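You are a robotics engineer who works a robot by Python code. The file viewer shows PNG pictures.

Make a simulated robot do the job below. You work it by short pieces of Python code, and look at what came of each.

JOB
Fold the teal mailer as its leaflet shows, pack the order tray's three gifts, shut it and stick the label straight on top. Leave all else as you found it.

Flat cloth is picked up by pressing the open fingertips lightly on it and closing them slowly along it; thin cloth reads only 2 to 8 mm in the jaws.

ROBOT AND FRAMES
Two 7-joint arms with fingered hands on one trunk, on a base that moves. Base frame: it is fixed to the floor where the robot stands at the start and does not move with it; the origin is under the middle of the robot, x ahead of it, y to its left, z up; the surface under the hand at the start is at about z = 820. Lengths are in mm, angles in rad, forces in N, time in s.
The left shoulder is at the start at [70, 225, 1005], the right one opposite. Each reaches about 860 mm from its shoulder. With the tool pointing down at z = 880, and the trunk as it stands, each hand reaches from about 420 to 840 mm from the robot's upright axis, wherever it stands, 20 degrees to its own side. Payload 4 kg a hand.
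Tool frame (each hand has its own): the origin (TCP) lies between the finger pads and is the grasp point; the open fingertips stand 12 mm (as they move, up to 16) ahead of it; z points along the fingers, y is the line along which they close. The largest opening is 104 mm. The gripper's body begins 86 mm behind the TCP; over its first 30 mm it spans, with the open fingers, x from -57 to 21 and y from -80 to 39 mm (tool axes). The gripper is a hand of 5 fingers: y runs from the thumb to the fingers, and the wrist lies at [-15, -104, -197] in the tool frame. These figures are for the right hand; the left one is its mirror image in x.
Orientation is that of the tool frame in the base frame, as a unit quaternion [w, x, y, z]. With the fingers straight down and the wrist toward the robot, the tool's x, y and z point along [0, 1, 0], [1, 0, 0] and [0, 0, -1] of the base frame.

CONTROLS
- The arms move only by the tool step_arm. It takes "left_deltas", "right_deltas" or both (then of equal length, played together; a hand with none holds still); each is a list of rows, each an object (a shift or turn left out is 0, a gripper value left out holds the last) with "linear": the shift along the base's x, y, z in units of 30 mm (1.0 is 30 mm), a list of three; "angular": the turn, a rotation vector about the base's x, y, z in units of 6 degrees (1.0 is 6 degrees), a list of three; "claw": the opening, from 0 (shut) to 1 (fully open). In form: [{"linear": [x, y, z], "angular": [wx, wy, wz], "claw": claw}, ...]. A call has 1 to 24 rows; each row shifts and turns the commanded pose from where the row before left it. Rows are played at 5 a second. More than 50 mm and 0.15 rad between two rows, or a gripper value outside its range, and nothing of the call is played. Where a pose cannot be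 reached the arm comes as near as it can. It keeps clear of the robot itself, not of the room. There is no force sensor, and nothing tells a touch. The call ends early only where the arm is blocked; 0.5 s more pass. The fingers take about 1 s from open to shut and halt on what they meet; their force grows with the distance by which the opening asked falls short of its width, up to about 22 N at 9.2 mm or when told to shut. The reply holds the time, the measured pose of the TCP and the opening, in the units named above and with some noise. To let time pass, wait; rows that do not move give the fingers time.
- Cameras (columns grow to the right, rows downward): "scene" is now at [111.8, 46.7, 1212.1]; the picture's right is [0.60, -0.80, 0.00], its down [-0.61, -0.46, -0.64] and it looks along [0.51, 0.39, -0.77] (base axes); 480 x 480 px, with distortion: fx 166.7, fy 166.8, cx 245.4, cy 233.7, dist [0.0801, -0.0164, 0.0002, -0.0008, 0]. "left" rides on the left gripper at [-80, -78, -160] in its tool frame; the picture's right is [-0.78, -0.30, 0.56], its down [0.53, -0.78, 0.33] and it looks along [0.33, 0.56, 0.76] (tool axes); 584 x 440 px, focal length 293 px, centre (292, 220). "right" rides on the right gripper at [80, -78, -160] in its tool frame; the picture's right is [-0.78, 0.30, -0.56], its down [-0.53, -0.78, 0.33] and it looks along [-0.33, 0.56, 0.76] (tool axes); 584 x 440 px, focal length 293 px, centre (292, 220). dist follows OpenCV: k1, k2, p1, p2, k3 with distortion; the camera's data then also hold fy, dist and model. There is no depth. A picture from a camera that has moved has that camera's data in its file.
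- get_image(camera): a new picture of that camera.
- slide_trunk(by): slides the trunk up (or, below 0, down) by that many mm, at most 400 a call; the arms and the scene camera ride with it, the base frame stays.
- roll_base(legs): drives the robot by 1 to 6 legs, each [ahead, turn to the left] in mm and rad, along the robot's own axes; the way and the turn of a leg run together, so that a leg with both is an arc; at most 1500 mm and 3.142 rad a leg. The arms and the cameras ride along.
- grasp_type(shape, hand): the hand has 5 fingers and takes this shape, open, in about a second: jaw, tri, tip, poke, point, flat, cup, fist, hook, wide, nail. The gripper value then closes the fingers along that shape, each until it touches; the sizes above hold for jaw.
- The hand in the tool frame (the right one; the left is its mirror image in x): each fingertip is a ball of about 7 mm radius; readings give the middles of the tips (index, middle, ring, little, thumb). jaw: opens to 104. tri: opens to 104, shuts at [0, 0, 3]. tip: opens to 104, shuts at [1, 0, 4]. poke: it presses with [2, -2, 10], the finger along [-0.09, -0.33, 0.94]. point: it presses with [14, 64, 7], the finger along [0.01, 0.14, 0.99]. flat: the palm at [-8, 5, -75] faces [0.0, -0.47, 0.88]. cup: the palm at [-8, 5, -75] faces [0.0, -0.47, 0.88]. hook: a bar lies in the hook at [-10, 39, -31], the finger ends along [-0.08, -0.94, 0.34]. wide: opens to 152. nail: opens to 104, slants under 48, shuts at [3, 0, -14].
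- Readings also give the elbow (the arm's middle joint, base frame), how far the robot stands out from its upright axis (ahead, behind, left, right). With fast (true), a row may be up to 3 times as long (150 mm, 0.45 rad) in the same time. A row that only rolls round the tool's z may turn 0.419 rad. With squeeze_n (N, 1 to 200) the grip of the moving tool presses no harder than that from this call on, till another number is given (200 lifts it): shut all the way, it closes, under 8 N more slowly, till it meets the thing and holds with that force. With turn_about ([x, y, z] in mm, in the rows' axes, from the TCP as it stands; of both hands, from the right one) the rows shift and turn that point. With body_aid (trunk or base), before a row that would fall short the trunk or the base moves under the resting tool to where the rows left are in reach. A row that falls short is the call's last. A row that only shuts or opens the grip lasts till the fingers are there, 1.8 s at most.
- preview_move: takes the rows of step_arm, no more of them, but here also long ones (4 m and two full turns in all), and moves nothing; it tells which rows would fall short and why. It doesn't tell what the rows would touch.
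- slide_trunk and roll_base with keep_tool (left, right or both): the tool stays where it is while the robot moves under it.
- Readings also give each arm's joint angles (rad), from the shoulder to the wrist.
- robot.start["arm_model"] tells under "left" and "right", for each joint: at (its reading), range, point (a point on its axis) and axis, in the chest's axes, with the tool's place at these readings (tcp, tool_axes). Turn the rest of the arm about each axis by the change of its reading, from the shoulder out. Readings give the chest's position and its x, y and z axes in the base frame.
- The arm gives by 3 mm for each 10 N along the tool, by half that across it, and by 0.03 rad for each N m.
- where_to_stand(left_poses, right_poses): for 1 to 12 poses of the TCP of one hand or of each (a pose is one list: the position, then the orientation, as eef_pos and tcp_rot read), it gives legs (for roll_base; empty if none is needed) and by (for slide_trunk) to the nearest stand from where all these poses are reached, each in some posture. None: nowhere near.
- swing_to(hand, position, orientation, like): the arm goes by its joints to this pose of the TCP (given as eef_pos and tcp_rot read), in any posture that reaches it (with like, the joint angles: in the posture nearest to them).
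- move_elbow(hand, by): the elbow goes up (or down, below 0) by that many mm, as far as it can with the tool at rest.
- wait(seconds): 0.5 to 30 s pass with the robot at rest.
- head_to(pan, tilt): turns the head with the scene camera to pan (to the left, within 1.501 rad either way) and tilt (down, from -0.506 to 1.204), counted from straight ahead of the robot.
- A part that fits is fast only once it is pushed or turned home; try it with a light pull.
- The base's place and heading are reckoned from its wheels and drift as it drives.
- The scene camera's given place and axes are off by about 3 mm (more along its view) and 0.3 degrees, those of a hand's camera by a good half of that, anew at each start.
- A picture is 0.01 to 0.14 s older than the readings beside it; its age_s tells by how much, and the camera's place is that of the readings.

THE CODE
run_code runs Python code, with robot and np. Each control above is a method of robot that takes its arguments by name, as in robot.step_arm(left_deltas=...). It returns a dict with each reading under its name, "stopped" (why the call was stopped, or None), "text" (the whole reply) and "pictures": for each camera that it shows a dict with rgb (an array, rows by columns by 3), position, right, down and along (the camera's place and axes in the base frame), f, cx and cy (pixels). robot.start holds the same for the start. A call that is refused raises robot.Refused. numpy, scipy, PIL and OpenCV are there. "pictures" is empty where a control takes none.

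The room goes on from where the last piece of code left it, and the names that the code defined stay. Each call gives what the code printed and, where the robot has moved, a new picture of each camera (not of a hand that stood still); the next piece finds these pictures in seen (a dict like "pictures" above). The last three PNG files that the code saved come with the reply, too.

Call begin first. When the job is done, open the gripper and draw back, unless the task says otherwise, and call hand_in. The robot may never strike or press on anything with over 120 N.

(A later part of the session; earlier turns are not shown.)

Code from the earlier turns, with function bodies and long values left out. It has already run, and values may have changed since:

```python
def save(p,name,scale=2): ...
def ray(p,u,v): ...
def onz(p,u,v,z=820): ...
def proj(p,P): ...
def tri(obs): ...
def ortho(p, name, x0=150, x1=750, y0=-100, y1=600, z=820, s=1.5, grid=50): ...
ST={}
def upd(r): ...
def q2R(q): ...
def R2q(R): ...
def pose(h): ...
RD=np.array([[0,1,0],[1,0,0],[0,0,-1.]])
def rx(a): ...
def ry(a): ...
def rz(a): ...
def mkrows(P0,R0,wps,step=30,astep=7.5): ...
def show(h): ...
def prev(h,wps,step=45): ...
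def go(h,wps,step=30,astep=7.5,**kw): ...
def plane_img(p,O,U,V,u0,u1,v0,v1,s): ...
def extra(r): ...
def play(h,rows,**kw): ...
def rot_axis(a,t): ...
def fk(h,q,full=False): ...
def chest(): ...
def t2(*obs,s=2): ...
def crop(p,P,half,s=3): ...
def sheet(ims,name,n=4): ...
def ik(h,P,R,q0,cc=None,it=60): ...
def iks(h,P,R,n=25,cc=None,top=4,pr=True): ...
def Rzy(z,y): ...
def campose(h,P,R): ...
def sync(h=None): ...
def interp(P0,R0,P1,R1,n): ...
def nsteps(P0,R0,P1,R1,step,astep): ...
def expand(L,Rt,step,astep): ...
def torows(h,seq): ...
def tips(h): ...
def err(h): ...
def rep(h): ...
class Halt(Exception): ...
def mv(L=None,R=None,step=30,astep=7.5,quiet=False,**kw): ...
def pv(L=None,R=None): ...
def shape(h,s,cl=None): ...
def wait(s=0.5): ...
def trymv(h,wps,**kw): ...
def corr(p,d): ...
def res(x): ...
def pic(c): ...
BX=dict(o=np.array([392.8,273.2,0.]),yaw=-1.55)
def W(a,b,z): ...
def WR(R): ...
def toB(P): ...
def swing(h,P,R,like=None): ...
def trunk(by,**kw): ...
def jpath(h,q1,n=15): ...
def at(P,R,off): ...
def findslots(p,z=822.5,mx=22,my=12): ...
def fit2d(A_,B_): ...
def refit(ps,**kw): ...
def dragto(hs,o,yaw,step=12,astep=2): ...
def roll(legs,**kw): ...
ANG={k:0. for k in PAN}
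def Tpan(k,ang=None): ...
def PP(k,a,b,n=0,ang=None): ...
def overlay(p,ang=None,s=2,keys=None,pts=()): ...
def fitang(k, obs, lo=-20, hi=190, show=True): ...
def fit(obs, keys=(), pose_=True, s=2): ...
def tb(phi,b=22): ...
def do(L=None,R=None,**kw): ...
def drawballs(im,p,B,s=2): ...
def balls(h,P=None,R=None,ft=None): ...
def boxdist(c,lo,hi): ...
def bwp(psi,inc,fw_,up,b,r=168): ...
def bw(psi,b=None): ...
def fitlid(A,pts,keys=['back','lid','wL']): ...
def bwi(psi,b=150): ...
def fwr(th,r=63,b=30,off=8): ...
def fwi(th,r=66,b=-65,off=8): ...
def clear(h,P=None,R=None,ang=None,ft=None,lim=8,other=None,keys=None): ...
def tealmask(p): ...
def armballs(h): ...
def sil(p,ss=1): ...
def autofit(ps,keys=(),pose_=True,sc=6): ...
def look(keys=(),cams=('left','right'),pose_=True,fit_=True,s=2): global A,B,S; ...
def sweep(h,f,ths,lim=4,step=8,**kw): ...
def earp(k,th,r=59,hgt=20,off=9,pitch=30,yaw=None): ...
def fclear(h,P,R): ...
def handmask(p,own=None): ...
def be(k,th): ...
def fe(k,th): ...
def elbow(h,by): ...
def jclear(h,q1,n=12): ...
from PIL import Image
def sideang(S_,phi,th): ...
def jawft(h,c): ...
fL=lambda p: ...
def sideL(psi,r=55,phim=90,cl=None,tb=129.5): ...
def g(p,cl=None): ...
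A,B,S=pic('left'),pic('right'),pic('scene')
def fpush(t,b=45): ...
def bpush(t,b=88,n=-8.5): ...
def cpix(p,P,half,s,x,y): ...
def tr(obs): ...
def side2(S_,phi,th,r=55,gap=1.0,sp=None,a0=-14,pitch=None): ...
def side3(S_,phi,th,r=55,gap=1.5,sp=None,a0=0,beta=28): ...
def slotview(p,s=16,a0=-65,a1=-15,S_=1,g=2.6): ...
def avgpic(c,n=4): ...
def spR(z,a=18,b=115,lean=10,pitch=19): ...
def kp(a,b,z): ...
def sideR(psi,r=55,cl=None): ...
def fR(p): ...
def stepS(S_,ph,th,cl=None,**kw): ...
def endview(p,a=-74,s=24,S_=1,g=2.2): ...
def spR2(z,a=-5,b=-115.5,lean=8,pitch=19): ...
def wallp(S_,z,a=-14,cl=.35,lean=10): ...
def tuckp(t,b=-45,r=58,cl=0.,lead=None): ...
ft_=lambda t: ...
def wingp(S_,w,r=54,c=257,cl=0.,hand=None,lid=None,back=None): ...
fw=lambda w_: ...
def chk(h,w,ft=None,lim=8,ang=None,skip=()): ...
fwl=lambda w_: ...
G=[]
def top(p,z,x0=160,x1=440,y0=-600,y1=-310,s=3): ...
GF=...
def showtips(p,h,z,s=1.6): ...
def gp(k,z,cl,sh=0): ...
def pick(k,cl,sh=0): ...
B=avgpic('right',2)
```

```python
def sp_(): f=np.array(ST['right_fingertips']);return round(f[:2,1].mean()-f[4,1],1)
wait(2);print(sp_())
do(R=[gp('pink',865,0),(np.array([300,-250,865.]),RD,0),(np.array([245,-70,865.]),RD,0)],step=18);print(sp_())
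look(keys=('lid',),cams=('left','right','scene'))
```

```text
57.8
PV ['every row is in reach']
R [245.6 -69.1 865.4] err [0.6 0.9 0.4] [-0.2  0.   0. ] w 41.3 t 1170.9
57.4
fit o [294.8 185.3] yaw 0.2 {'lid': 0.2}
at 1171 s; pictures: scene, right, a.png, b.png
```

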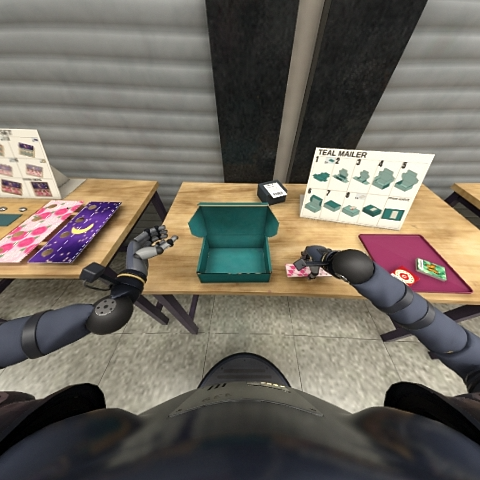

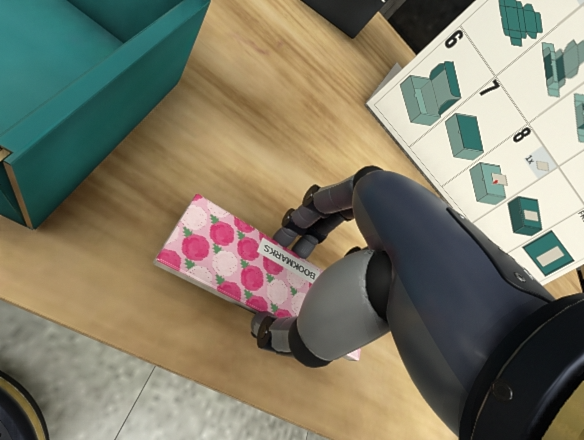

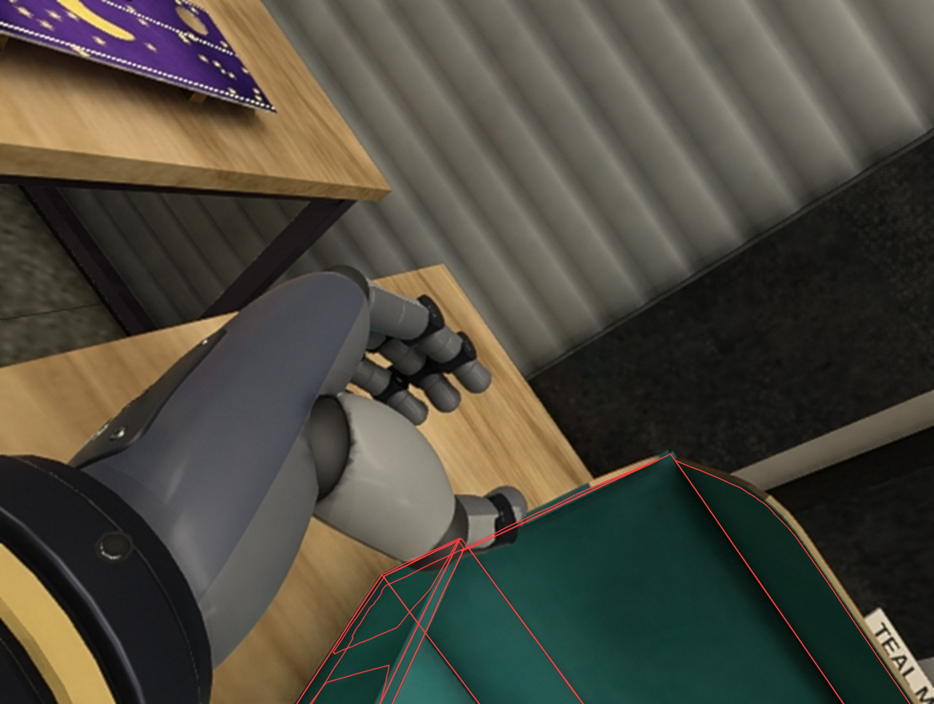

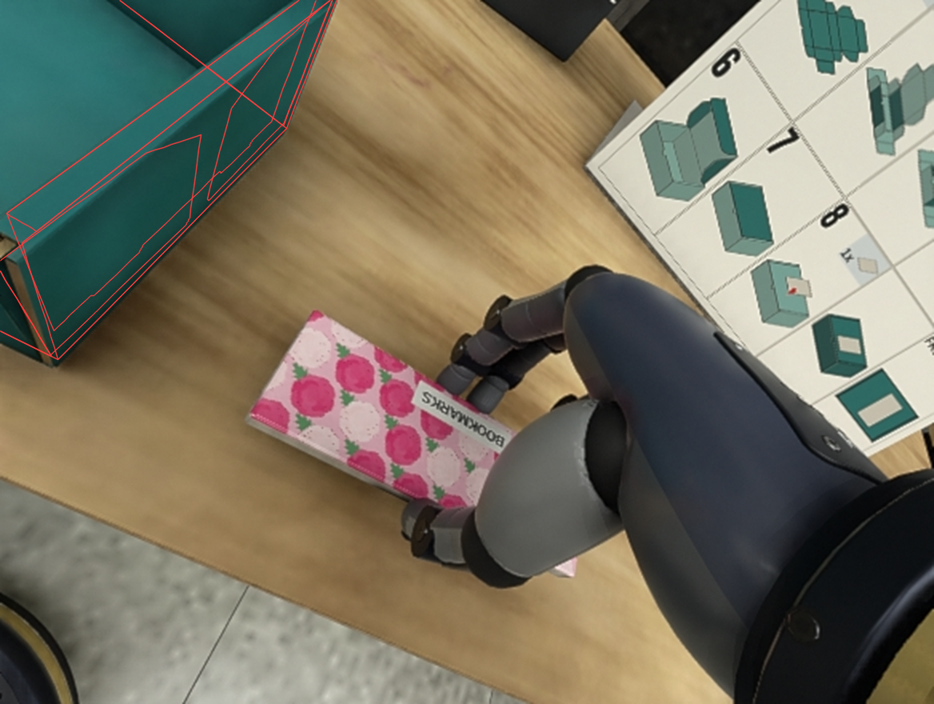

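```python
BX['o']=np.array([293.5,185,0]);ANG.update(wR=62,wL=62,lid=-1)
RB=WR(RD)
w=[(np.array([245,-70,924.]),RD,0),(W(-48,0,924),RB,0),(W(0,0,924),RB,0),(W(10,0,900),RB,0),(W(12,0,845),RB,0)]
chk('right',w,lim=12)
do(R=w,step=15);print(sp_())
for z in (838,835,833):
    mv(R=[(W(12,0,z),RB,0)],quiet=True);wait(.5);e=err('right')[0];print(z,pose('right')[0][2].round(1),e.round(1),sp_())
    if e[2]>1.5: break
look(keys=('lid',),cams=('left','right','scene'))
```

```text
right clear [((10, 'pip1', 'back'), [305.0, 185.0, 845.0]), ((11, 'pip1', 'back'), [305.0, 185.0, 856.0]), ((11, 'tip0', 'siR'), [245.0, 69.0, 924.0])]
PV ['every row is in reach']
R [304.7 185.7 845.2] err [-0.8  0.6  0.2] [-0.2 -0.  -0.2] w 41.8 t 1178.0
58.6
838 836.7 [-0.2  1.2 -1.3] 57.5
835 834.6 [-0.4  1.1 -0.4] 57.5
833 834.5 [-0.7  1.2  1.5] 57.5
fit o [291.8 188.9] yaw -0.1 {'lid': 0.2}
at 1181 s; pictures: scene, right, a.png, b.png
```

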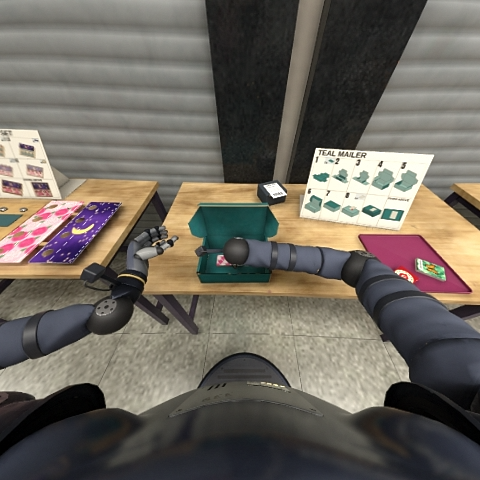

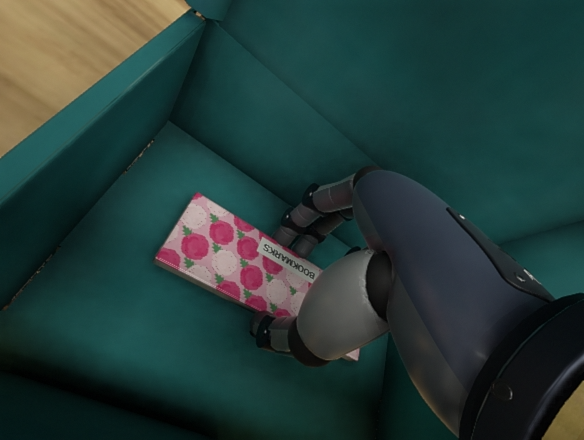

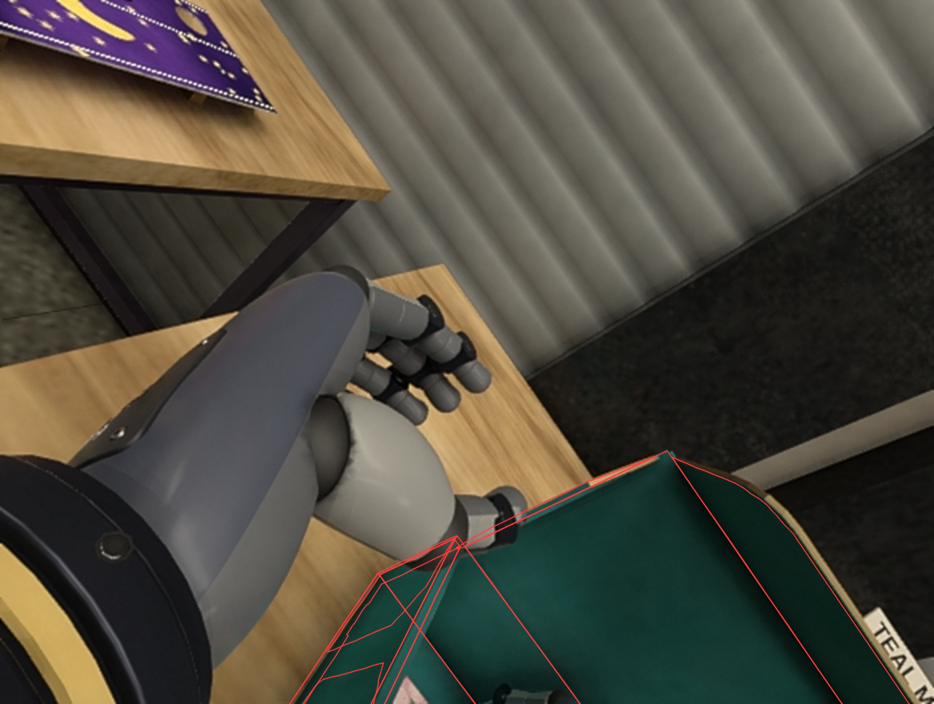

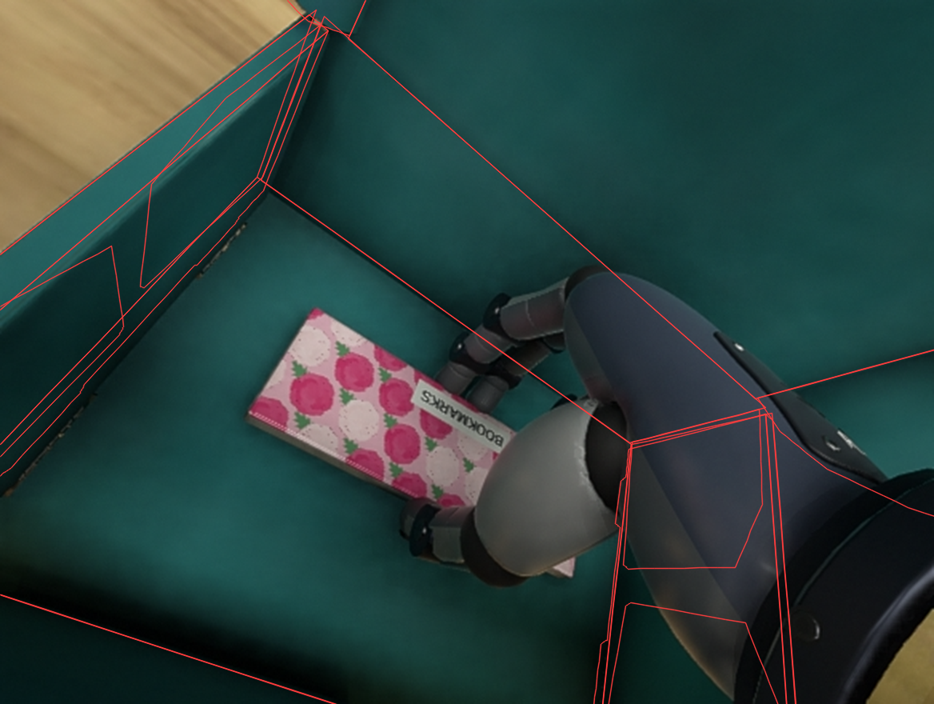

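```python
BX['o']=np.array([293.5,185,0]);BX['yaw']=0.;ANG['lid']=-1
mv(R=[(W(12,0,835),RB,.55)],squeeze_n=200);wait(.5)
mv(R=[(W(12,0,862),RB,.55)],step=10,quiet=True)
mv(R=[(W(0,0,862),RB,0)],quiet=True);wait(1)
print(clear('right',W(-32,0,837),RB,lim=10))
mv(R=[(W(-32,0,862),RB,0),(W(-32,0,837.5),RB,0)],step=10)
mv(R=[(W(8,0,837.5),RB,0)],step=5)
mv(R=[(W(2,0,838),RB,0),(W(-10,0,924),RB,0)],step=15)
look(fit_=False)
```

```text
R [305.1 186.5 834.5] err [-0.4  1.5 -0.5] [-0.2 -0.  -0.2] w 46.2 t 1181.3
[(-12, 'tmcp', 'front'), (1, 'tIP', 'front'), (3, 'tip1', 'base'), (4, 'thumb', 'base'), (4, 'tip0', 'base'), (6, 'thumb', 'table'), (6, 'tip0', 'table')]
R [262.5 186.  837.5] err [1. 1. 0.] [-0.2 -0.  -0.2] w 0.0 t 1186.9
R [301.3 185.4 837.4] err [-0.2  0.4 -0.1] [-0.2 -0.  -0.2] w 0.0 t 1189.0
R [283.4 187.6 923.9] err [-0.1  2.6 -0.1] [-0.2 -0.  -0.2] w 0.0 t 1190.9
at 1192 s; pictures: scene, right, a.png, b.png
```

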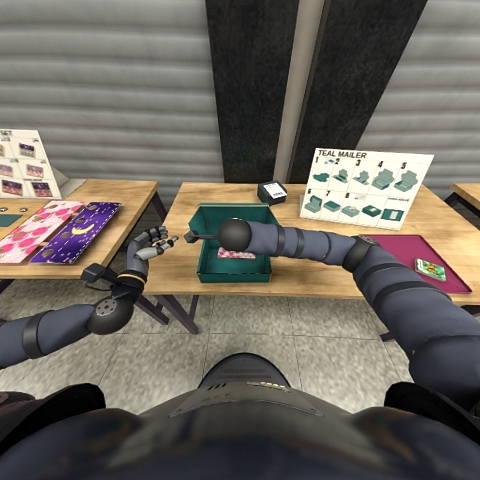

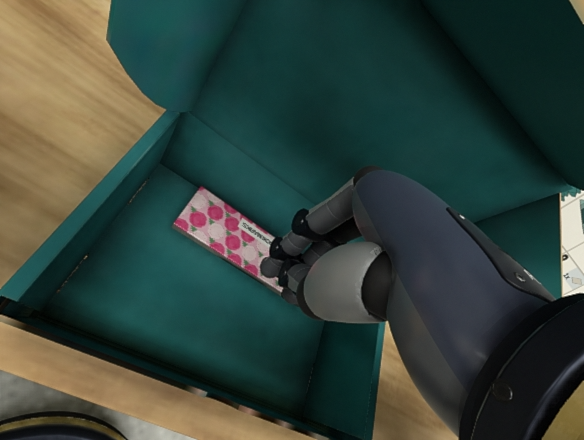

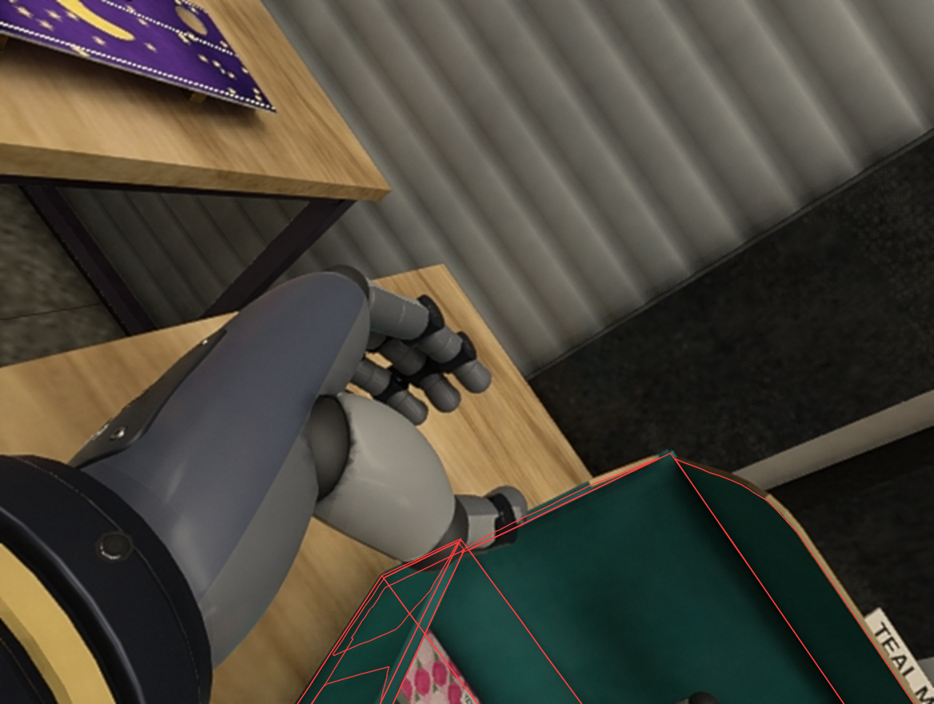

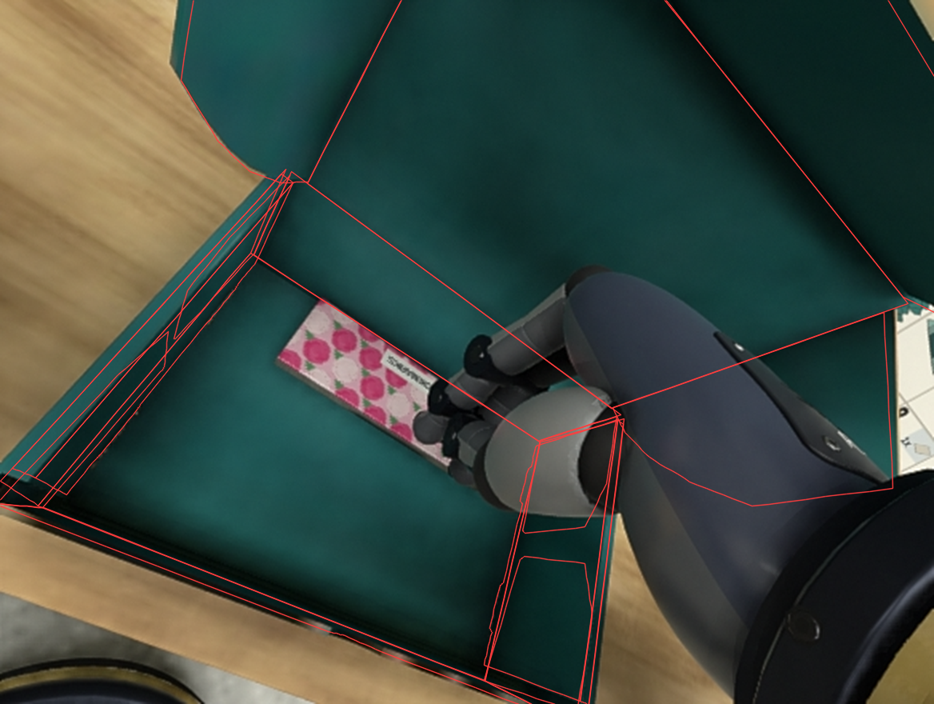

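```python
w=[(W(-50,0,926),RB,.65),(np.array([245,-80,926.]),RD,.65),gp('red',900,.65,-6),gp('red',860,.65,-6)]
chk('right',w,lim=12)
do(R=w,step=22);wait(.5)
B=avgpic('right',2);showtips(B,'right',835).save('b.png');print(tips('right').round(1),sp_())
top(B,836,x0=170,x1=330,y0=-570,y1=-330,s=4).save('c.png')
```

```text
right clear []
PV ['every row is in reach']
R [ 240.4 -406.9  860.5] err [-2.1  0.8  0.5] [ 0.1 -0.2 -0. ] w 66.5 t 1199.0
[[ 272.2 -380.   857.4]
 [ 280.5 -396.   857.1]
 [ 246.  -432.   915.5]
 [ 249.8 -442.2  923.8]
 [ 203.1 -427.3  857.1]] 83.1
at 1199 s; pictures: scene, right, b.png, c.png
```

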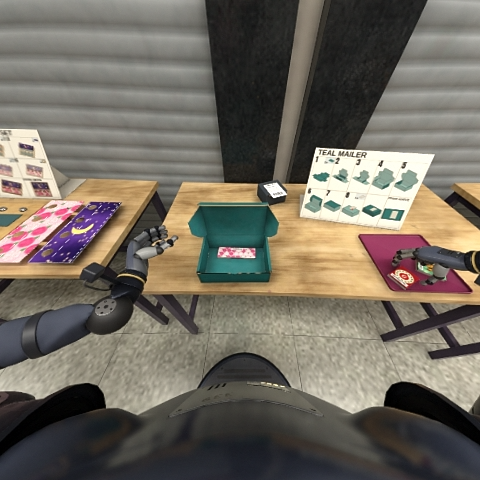

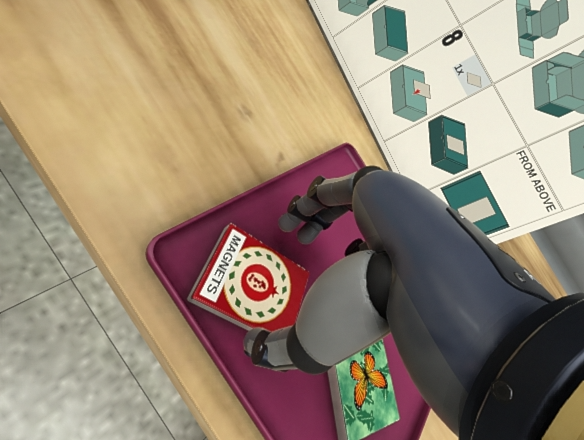

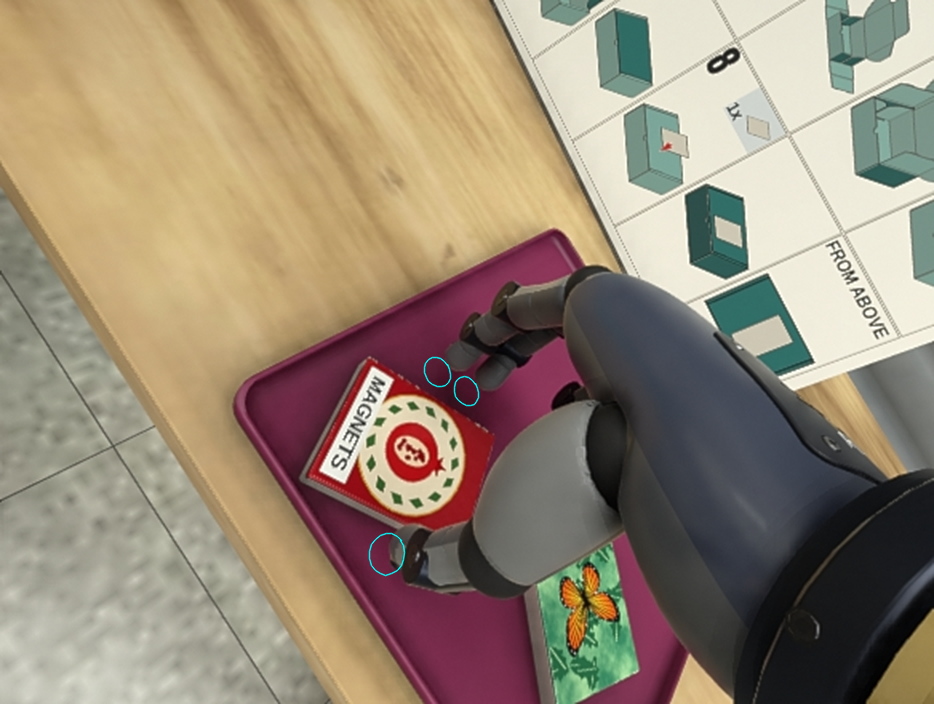

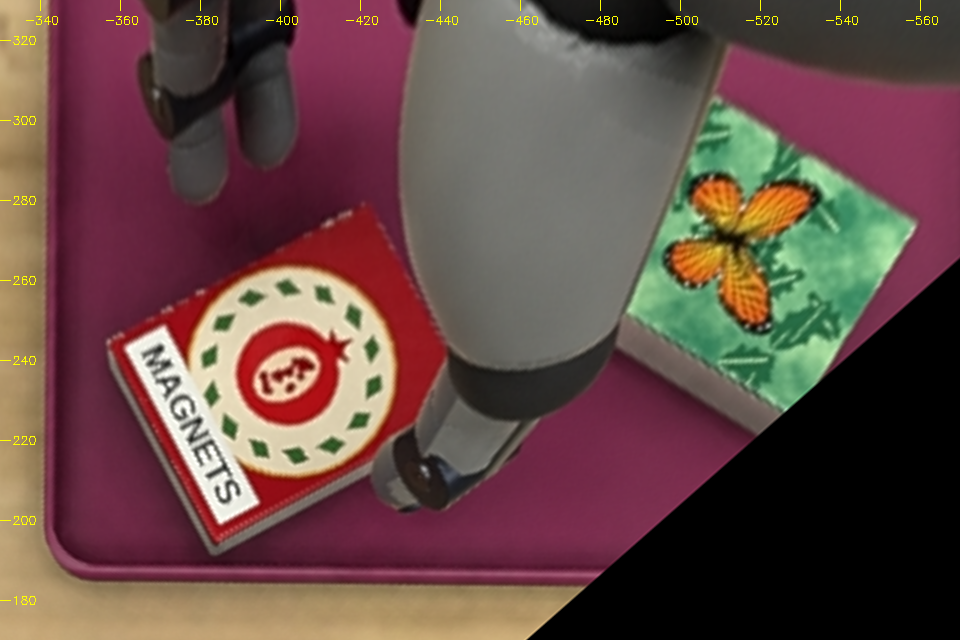

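```python
GF['red']=(np.array([238.3,-402.7]),28.2,56.4);GF['green']=(np.array([271,-512.]),-30.7,58.2)
def pick(k,cl,sh=0):
    mv(R=[gp(k,846,cl,sh)],step=10,quiet=True)
    for z in (837,834.5,832.5):
        mv(R=[gp(k,z,cl,sh)],quiet=True);wait(.7);e=err('right')[0];print(z,pose('right')[0].round(1),e.round(1))
    zt=pose('right')[0][2]
    if not 833<zt<837.3: print('odd touch height');raise Halt()
    mv(R=[gp(k,834.5,cl,sh)],quiet=True)
    mv(R=[gp(k,834.5,0,sh)],squeeze_n=10,quiet=True);wait(.7);print(sp_())
    mv(R=[gp(k,850,0,sh)],step=5);wait(1);print(sp_());wait(1.5);print(sp_())
pick('red',.65,-4)
save(pic('right'),'b.png',1.6)
```

```text
837 [ 238.7 -404.7  835.6] [-1.5  1.5 -1.4]
834.5 [ 239.3 -403.   835.6] [-0.9  3.2  1.1]
832.5 [ 239.6 -402.9  836. ] [-0.6  3.3  3.5]
68.4
R [ 238.3 -405.   850.1] err [-1.9  1.2  0.1] [ 0.1 -0.2 -0.2] w 51.8 t 1207.4
66.8
66.8
at 1210 s; pictures: scene, right, b.png
```

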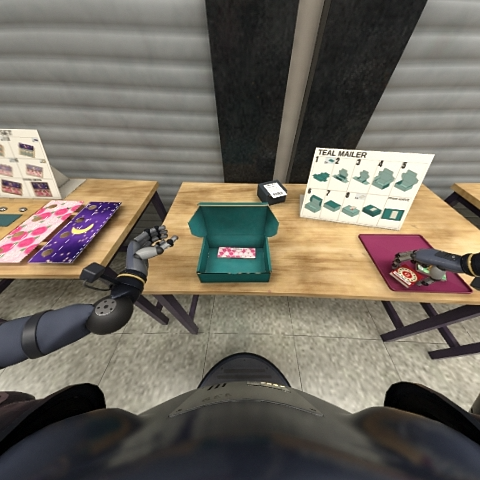

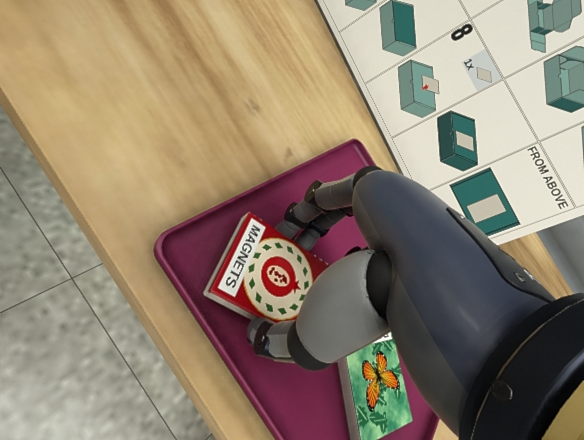

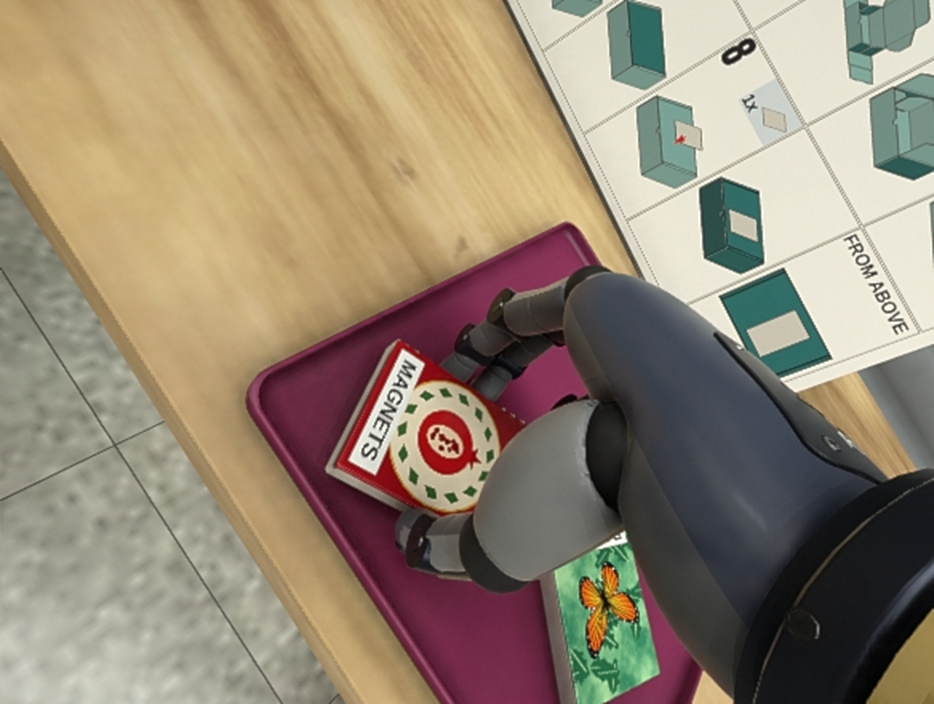

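```python
R90=WR(rz(90)@RD);R90l=WR(ry(-12)@rz(90)@RD)
def toBox(b,start):
    w=[start,(np.array([250,-250,868.]),rz(50)@RD,0),(np.array([250,-60,868.]),R90,0),(np.array([250,-50,932.]),R90l,0),(W(-40,b,932),R90l,0),(W(-24,b,926),R90l,0),(W(-20,b,875),R90l,0),(W(-17,b,850),WR(ry(-5)@rz(90)@RD),0),(W(-17,b,842),R90,0)]
    chk('right',w,lim=10)
    do(R=w,step=16);print(sp_())
    for z in (837,834.5,832.5):
        mv(R=[(W(-17,b,z),R90,0)],quiet=True);wait(.5);e=err('right')[0];print(z,pose('right')[0].round(1),e.round(1),sp_())
        if e[2]>2.5: break
toBox(42,gp('red',868,0,-4))
look(fit_=False)
```

```text
right clear [((8, 'thumb', 'base'), [276.0, 227.0, 842.0]), ((9, 'pip1', 'siL'), [276.0, 227.0, 846.0]), ((9, 'pip1', 'siL'), [276.0, 227.0, 850.0])]
PV ['every row is in reach']
R [275.7 228.5 842.6] err [-0.8  1.5  0.6] [ 0.1 -0.1 -0.2] w 52.0 t 1222.4
67.6
837 [275.3 229.4 835.5] [-1.2  2.4 -1.5] 67.6
834.5 [275.9 228.3 834.8] [-0.6  1.3  0.3] 68.3
832.5 [275.9 228.4 834.7] [-0.6  1.4  2.2] 68.3
at 1225 s; pictures: scene, right, a.png, b.png
```

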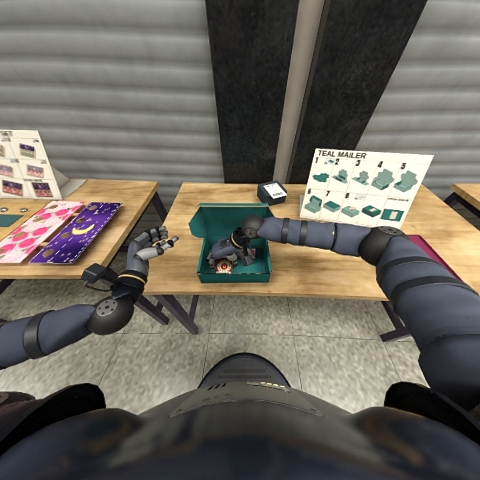

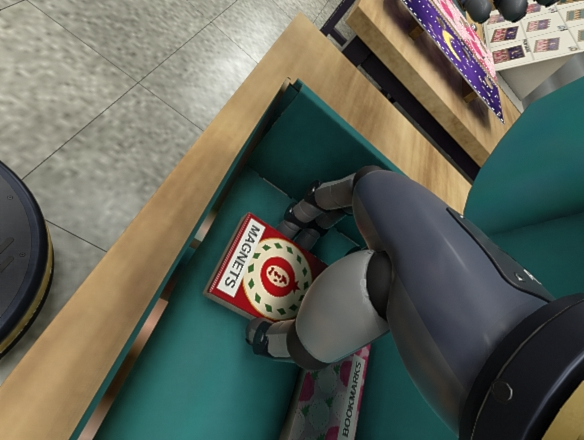

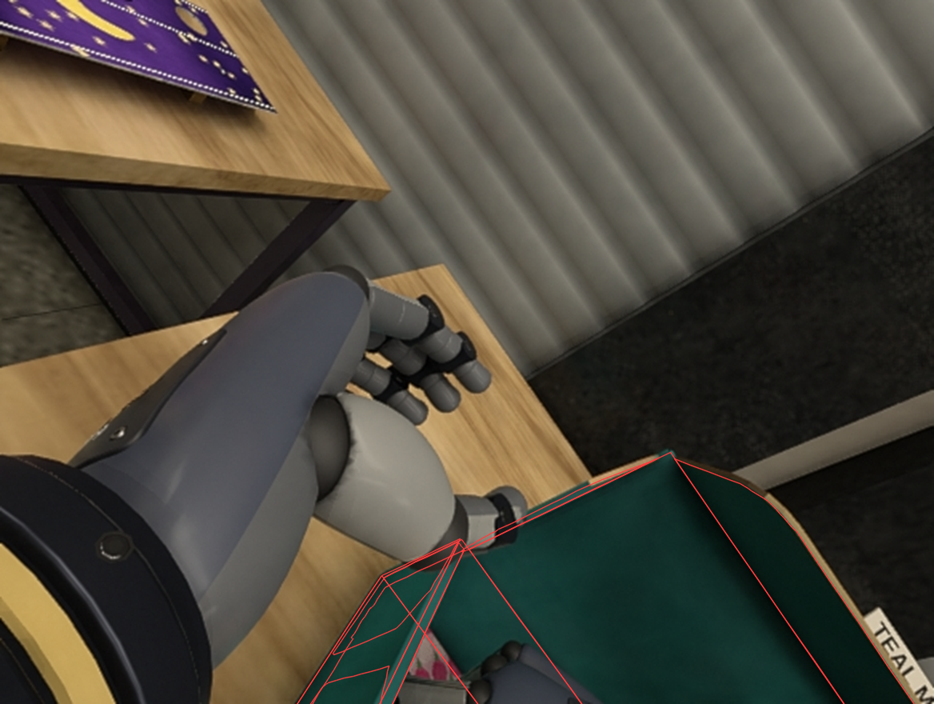

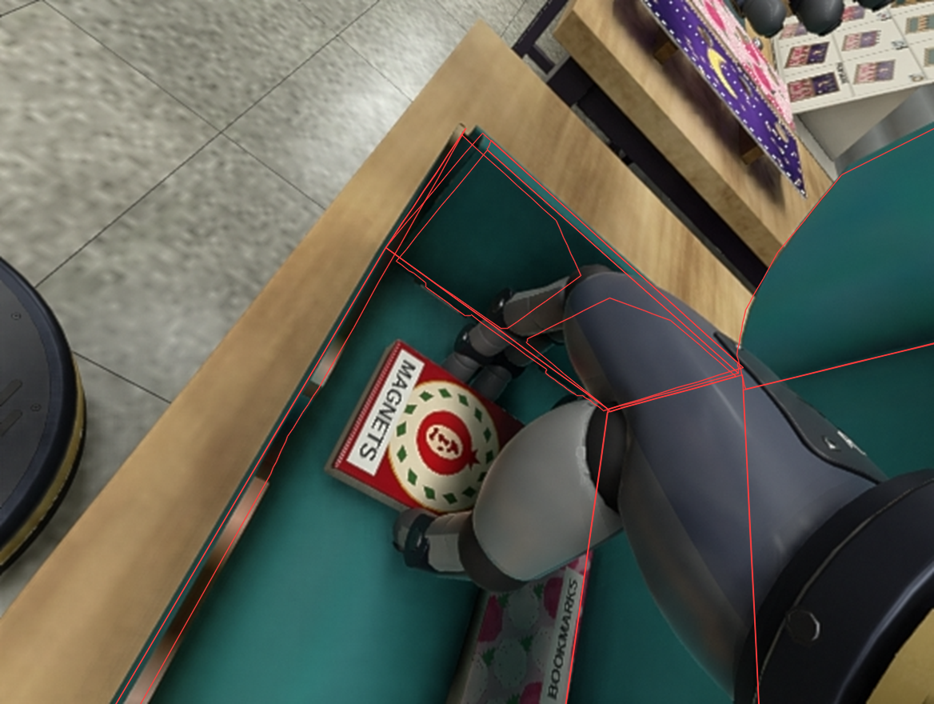

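```python
import inspect
rep('right'); rep('left'); print(BX, ANG, GF)
```

```text
R [275.9 228.4 834.7] err [-0.6  1.4  2.2] [ 0.1 -0.  -0.5] w 52.3 t 1225.4
L [ 283.6  379.8 1005.8] err [ 0.6 -0.1 -1.8] [-0.1  0.1 -0. ] w 42.0 t 1225.4
{'o': array([293.5, 185. ,   0. ]), 'yaw': 0.0} {'base': 0.0, 'front': 86, 'back': 88.3, 'lid': -1, 'tuck': 62.7514241371818, 'feL': 92, 'beL': 88, 'wL': 62, 'soL': 90, 'spL': 89, 'siL': 91, 'feR': 88, 'beR': 89, 'wR': 62, 'soR': 90, 'spR': 88, 'siR': 92} {'pink': (array([ 374.5, -478. ]), 1.2, 48.0), 'red': (array([ 238.3, -402.7]), 28.2, 56.4), 'green': (array([ 271., -512.]), -30.7, 58.2)}
at 1225 s; pictures: none, as the robot has not moved
```

```python
mv(R=[(W(-17,42,835),R90,0)],quiet=True)
mv(R=[(W(-17,42,835),R90,.63)],quiet=True,squeeze_n=200);wait(.7);print(sp_())
w=[(W(-17,42,850),WR(ry(-5)@rz(90)@RD),.63),(W(-20,42,875),R90l,.63),(W(-24,42,926),R90l,.63)]
chk('right',w,lim=10)
mv(R=w,step=10)
```

```text
80.8
right clear [((7, 'pip1', 'siL'), [276.0, 227.0, 842.0]), ((7, 'pip1', 'siL'), [276.0, 227.0, 850.0]), ((7, 'pip1', 'siL'), [276.0, 227.0, 858.0])]
R [268.1 227.4 923.7] err [-1.4  0.4 -2.3] [ 0.3  0.2 -0.2] w 66.7 t 1230.7
at 1231 s; pictures: scene, right
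```

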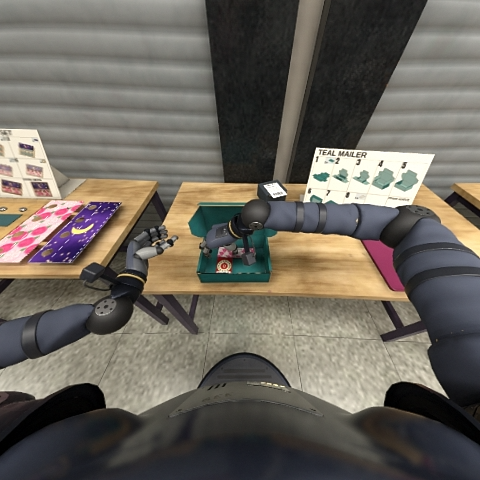

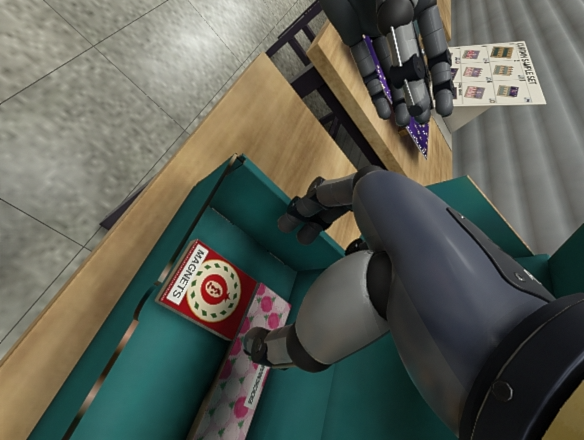

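```python
w=[(W(-40,42,932),R90l,.63),(np.array([250,-50,932.]),R90l,.67),(np.array([250,-60,890.]),R90,.67),(np.array([250,-250,890.]),rz(50)@RD,.67),gp('green',900,.67)]
chk('right',w,lim=10)
do(R=w,step=24);wait(.5)
B=pic('right');im=top(B,835);im.save('a.png')
print(ST['right_joints'] if 'right_joints' in ST else [k for k in ST])
```

```text
right clear []
PV ['every row is in reach']
R [ 270.7 -511.9  900. ] err [-0.3  0.1  0. ] [-0.2 -0.1 -0.6] w 70.5 t 1238.6
['stopped', 'time_s', 'left_eef_pos', 'left_tcp_rot', 'left_grip_width', 'left_shape', 'left_fingertips', 'left_joint angles', 'left_elbow', 'right_eef_pos', 'right_tcp_rot', 'right_grip_width', 'right_shape', 'right_fingertips', 'right_joint angles', 'right_elbow', 'trunk travel left (down, up)', 'robot x, y, heading', 'stands out', 'chest position', 'chest axes', 'head pan, tilt', 'arm_model', "right joints allow a turn about the tool's z of", 'right hand out of reach, approached as far as the arm can', "left joints allow a turn about the tool's z of", 'left hand out of reach, approached as far as the arm can']
at 1239 s; pictures: scene, right, a.png
```

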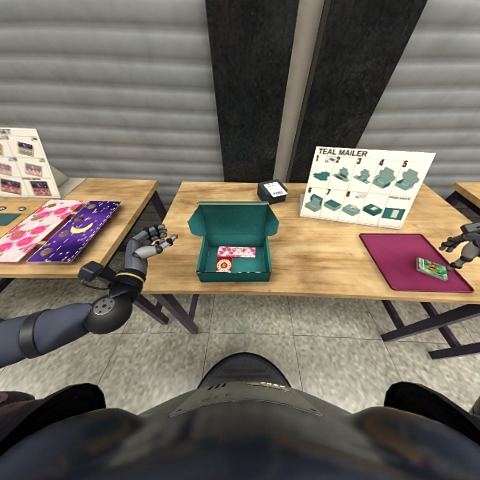

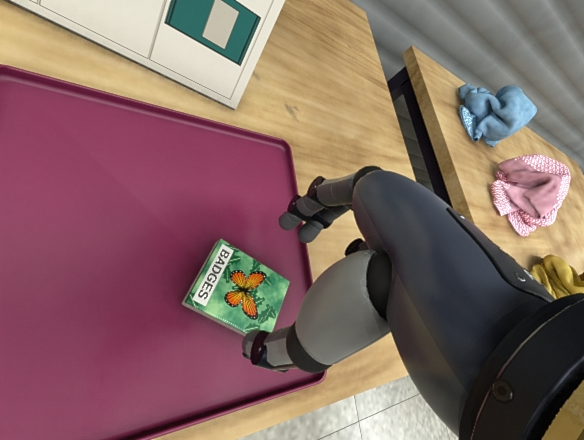

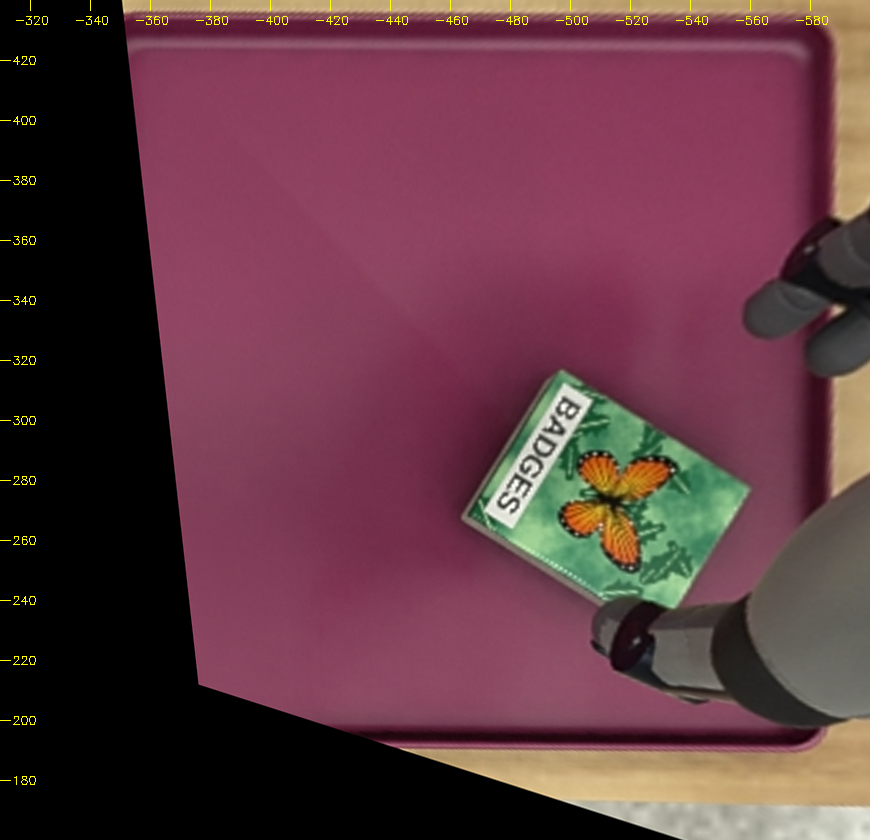

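```python
GF['green']=(np.array([272.,-512.]),-32.,58.2)
do(R=[gp('green',860,.67)],step=15)
pick('green',.67)
```

```text
PV ['every row is in reach']
R [ 271.4 -511.1  858.3] err [-0.6  0.9 -1.7] [-0.1  0.1 -0.4] w 70.5 t 1240.0
837 [ 270.4 -511.5  836.9] [-1.6  0.5 -0.1]
834.5 [ 270.6 -510.9  835.8] [-1.4  1.1  1.3]
832.5 [ 270.7 -510.9  835.3] [-1.3  1.1  2.8]
67.8
R [ 270.  -511.3  849.7] err [-2.   0.7 -0.3] [-0.1  0.1 -0.4] w 51.5 t 1248.0
67.8
67.4
at 1251 s; pictures: scene, right
```

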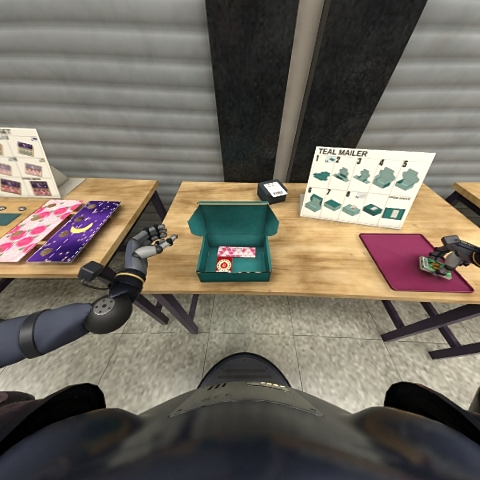

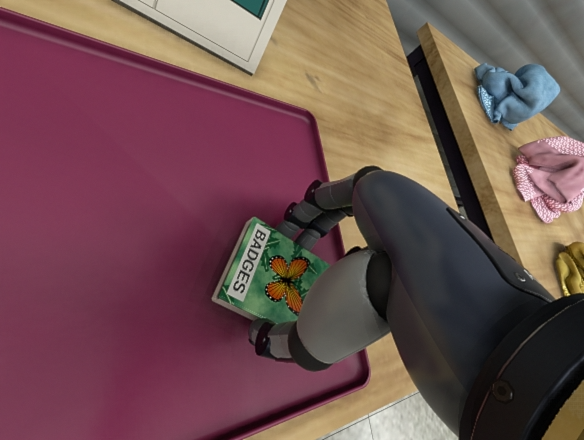

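```python
mv(R=[gp('green',868,0)],step=8,quiet=True)
toBox(-38,gp('green',868,0))
```

```text
right clear [((-9, 'wrist', 'wR'), [276.0, 147.0, 842.0]), ((1, 'wrist', 'wR'), [276.0, 147.0, 846.0]), ((2, 'tmcp', 'siR'), [276.0, 147.0, 850.0])]
PV ['every row is in reach']
R [276.2 148.2 842.4] err [-0.3  1.2  0.4] [-0.1  0.2 -0.3] w 51.7 t 1264.1
68.2
837 [275.4 148.9 838.3] [-1.1  1.9  1.3] 68.1
834.5 [273.9 148.7 838. ] [-2.6  1.7  3.5] 68.6
at 1266 s; pictures: scene, right
```

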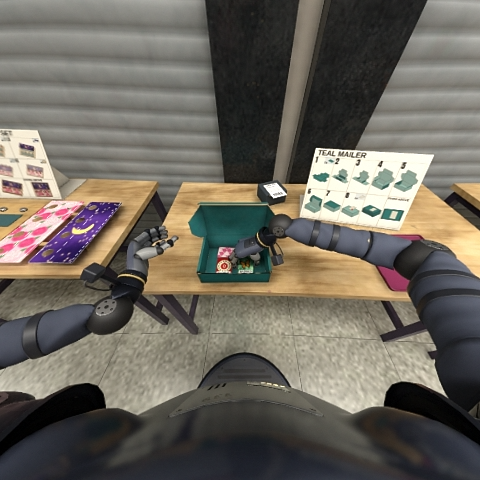

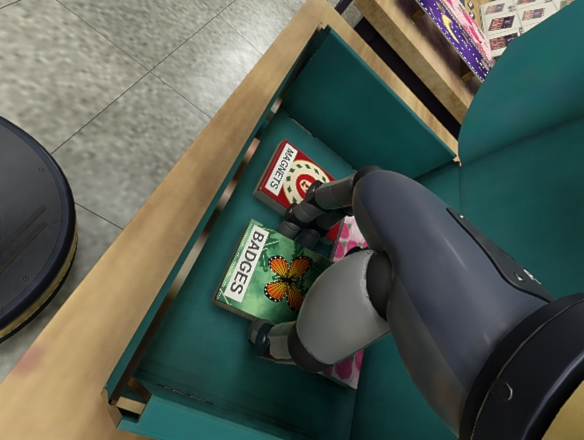

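```python
look(fit_=False)
sheet_=crop if 'crop' in globals() else None
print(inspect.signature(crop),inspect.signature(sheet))
im=top(B,833,200,390,60,310,4);im.save('a.png')
Image.fromarray(S['rgb'][180:300,170:310]).resize((980,840),Image.LANCZOS).save('c.png')
print(clear('right',lim=12))
```

```text
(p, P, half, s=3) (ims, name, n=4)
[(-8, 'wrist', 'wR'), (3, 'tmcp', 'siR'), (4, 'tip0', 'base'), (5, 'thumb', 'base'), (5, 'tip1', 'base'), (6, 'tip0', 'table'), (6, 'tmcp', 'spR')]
at 1266 s; pictures: b.png, a.png, c.png
```

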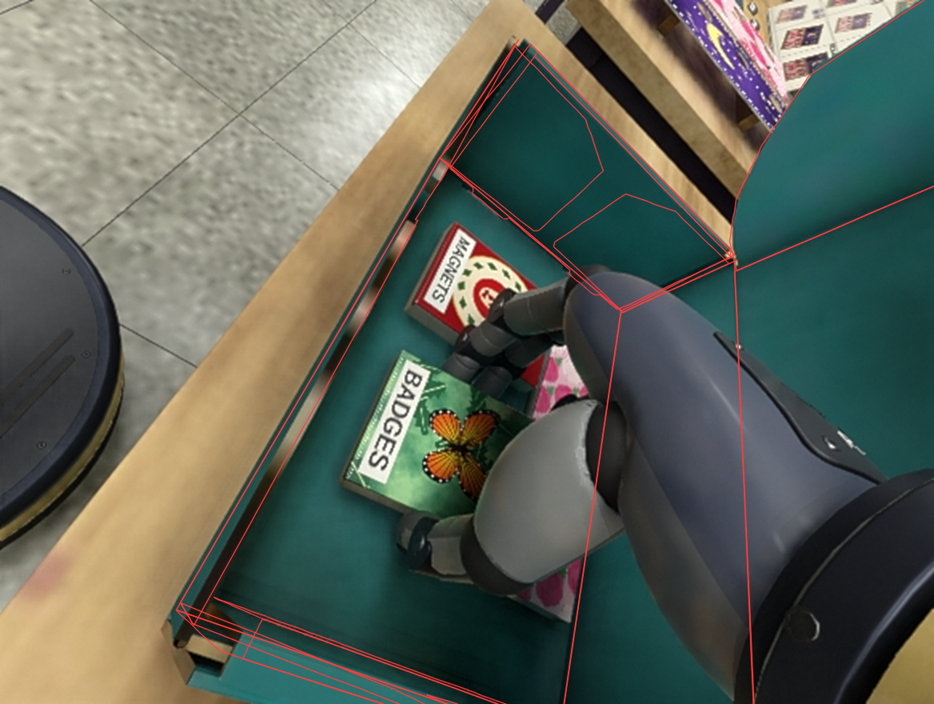

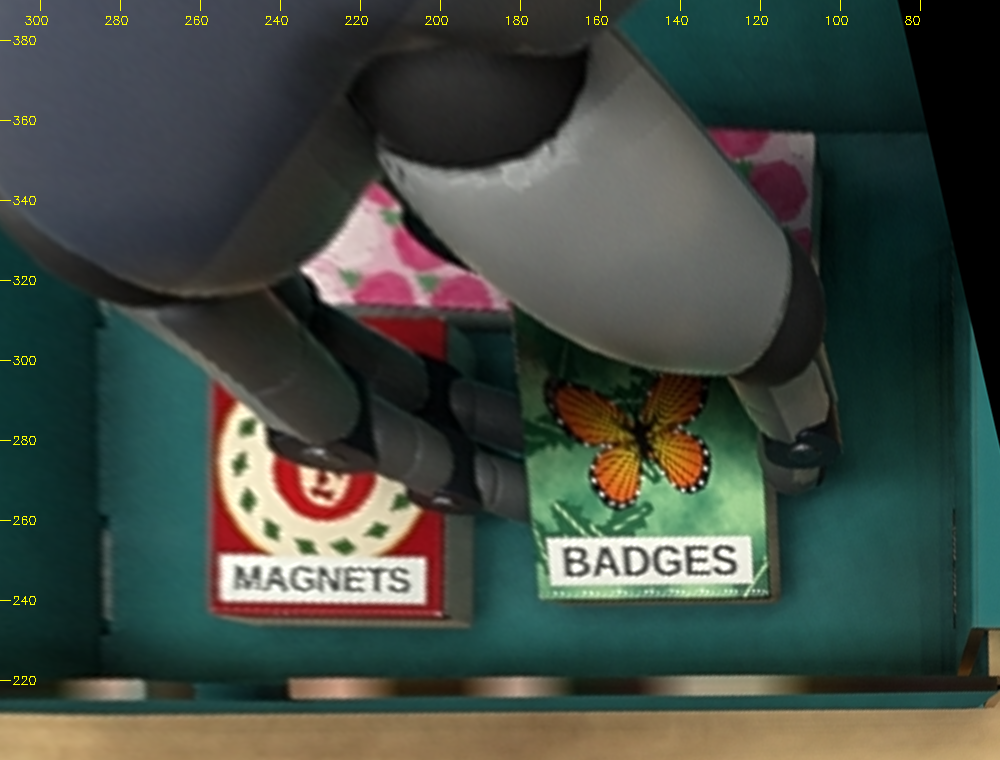

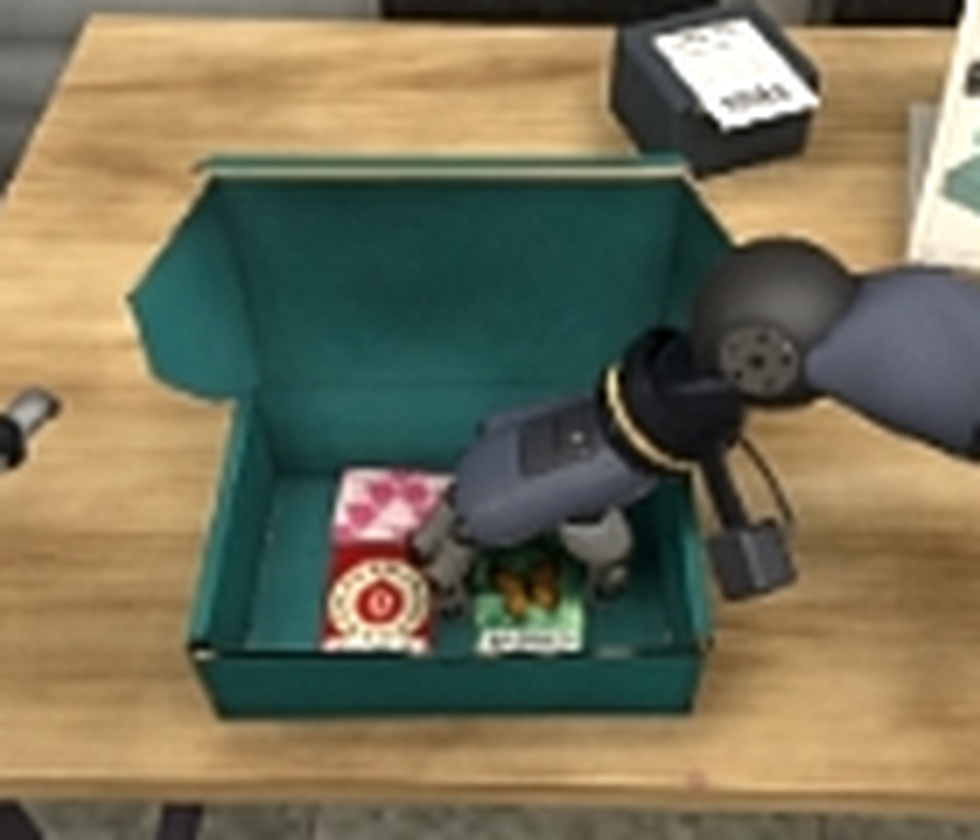

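```python
mv(R=[(W(-17,-38,840),R90,0),(W(-23,-38,840),R90,0)],quiet=True)
for z in (837,834.5,832.5):
    mv(R=[(W(-23,-38,z),R90,0)],quiet=True);wait(.5);e=err('right')[0];print(z,pose('right')[0].round(1),e.round(1),sp_())
    if e[2]>2.5: break
look(fit_=False)
im=top(B,833,200,390,60,310,4);im.save('a.png')
```

```text
837 [269.5 148.9 837.6] [-1.   1.9  0.6] 68.2
834.5 [269.6 148.2 837.1] [-0.9  1.2  2.6] 68.2
at 1269 s; pictures: scene, right, b.png, a.png
```

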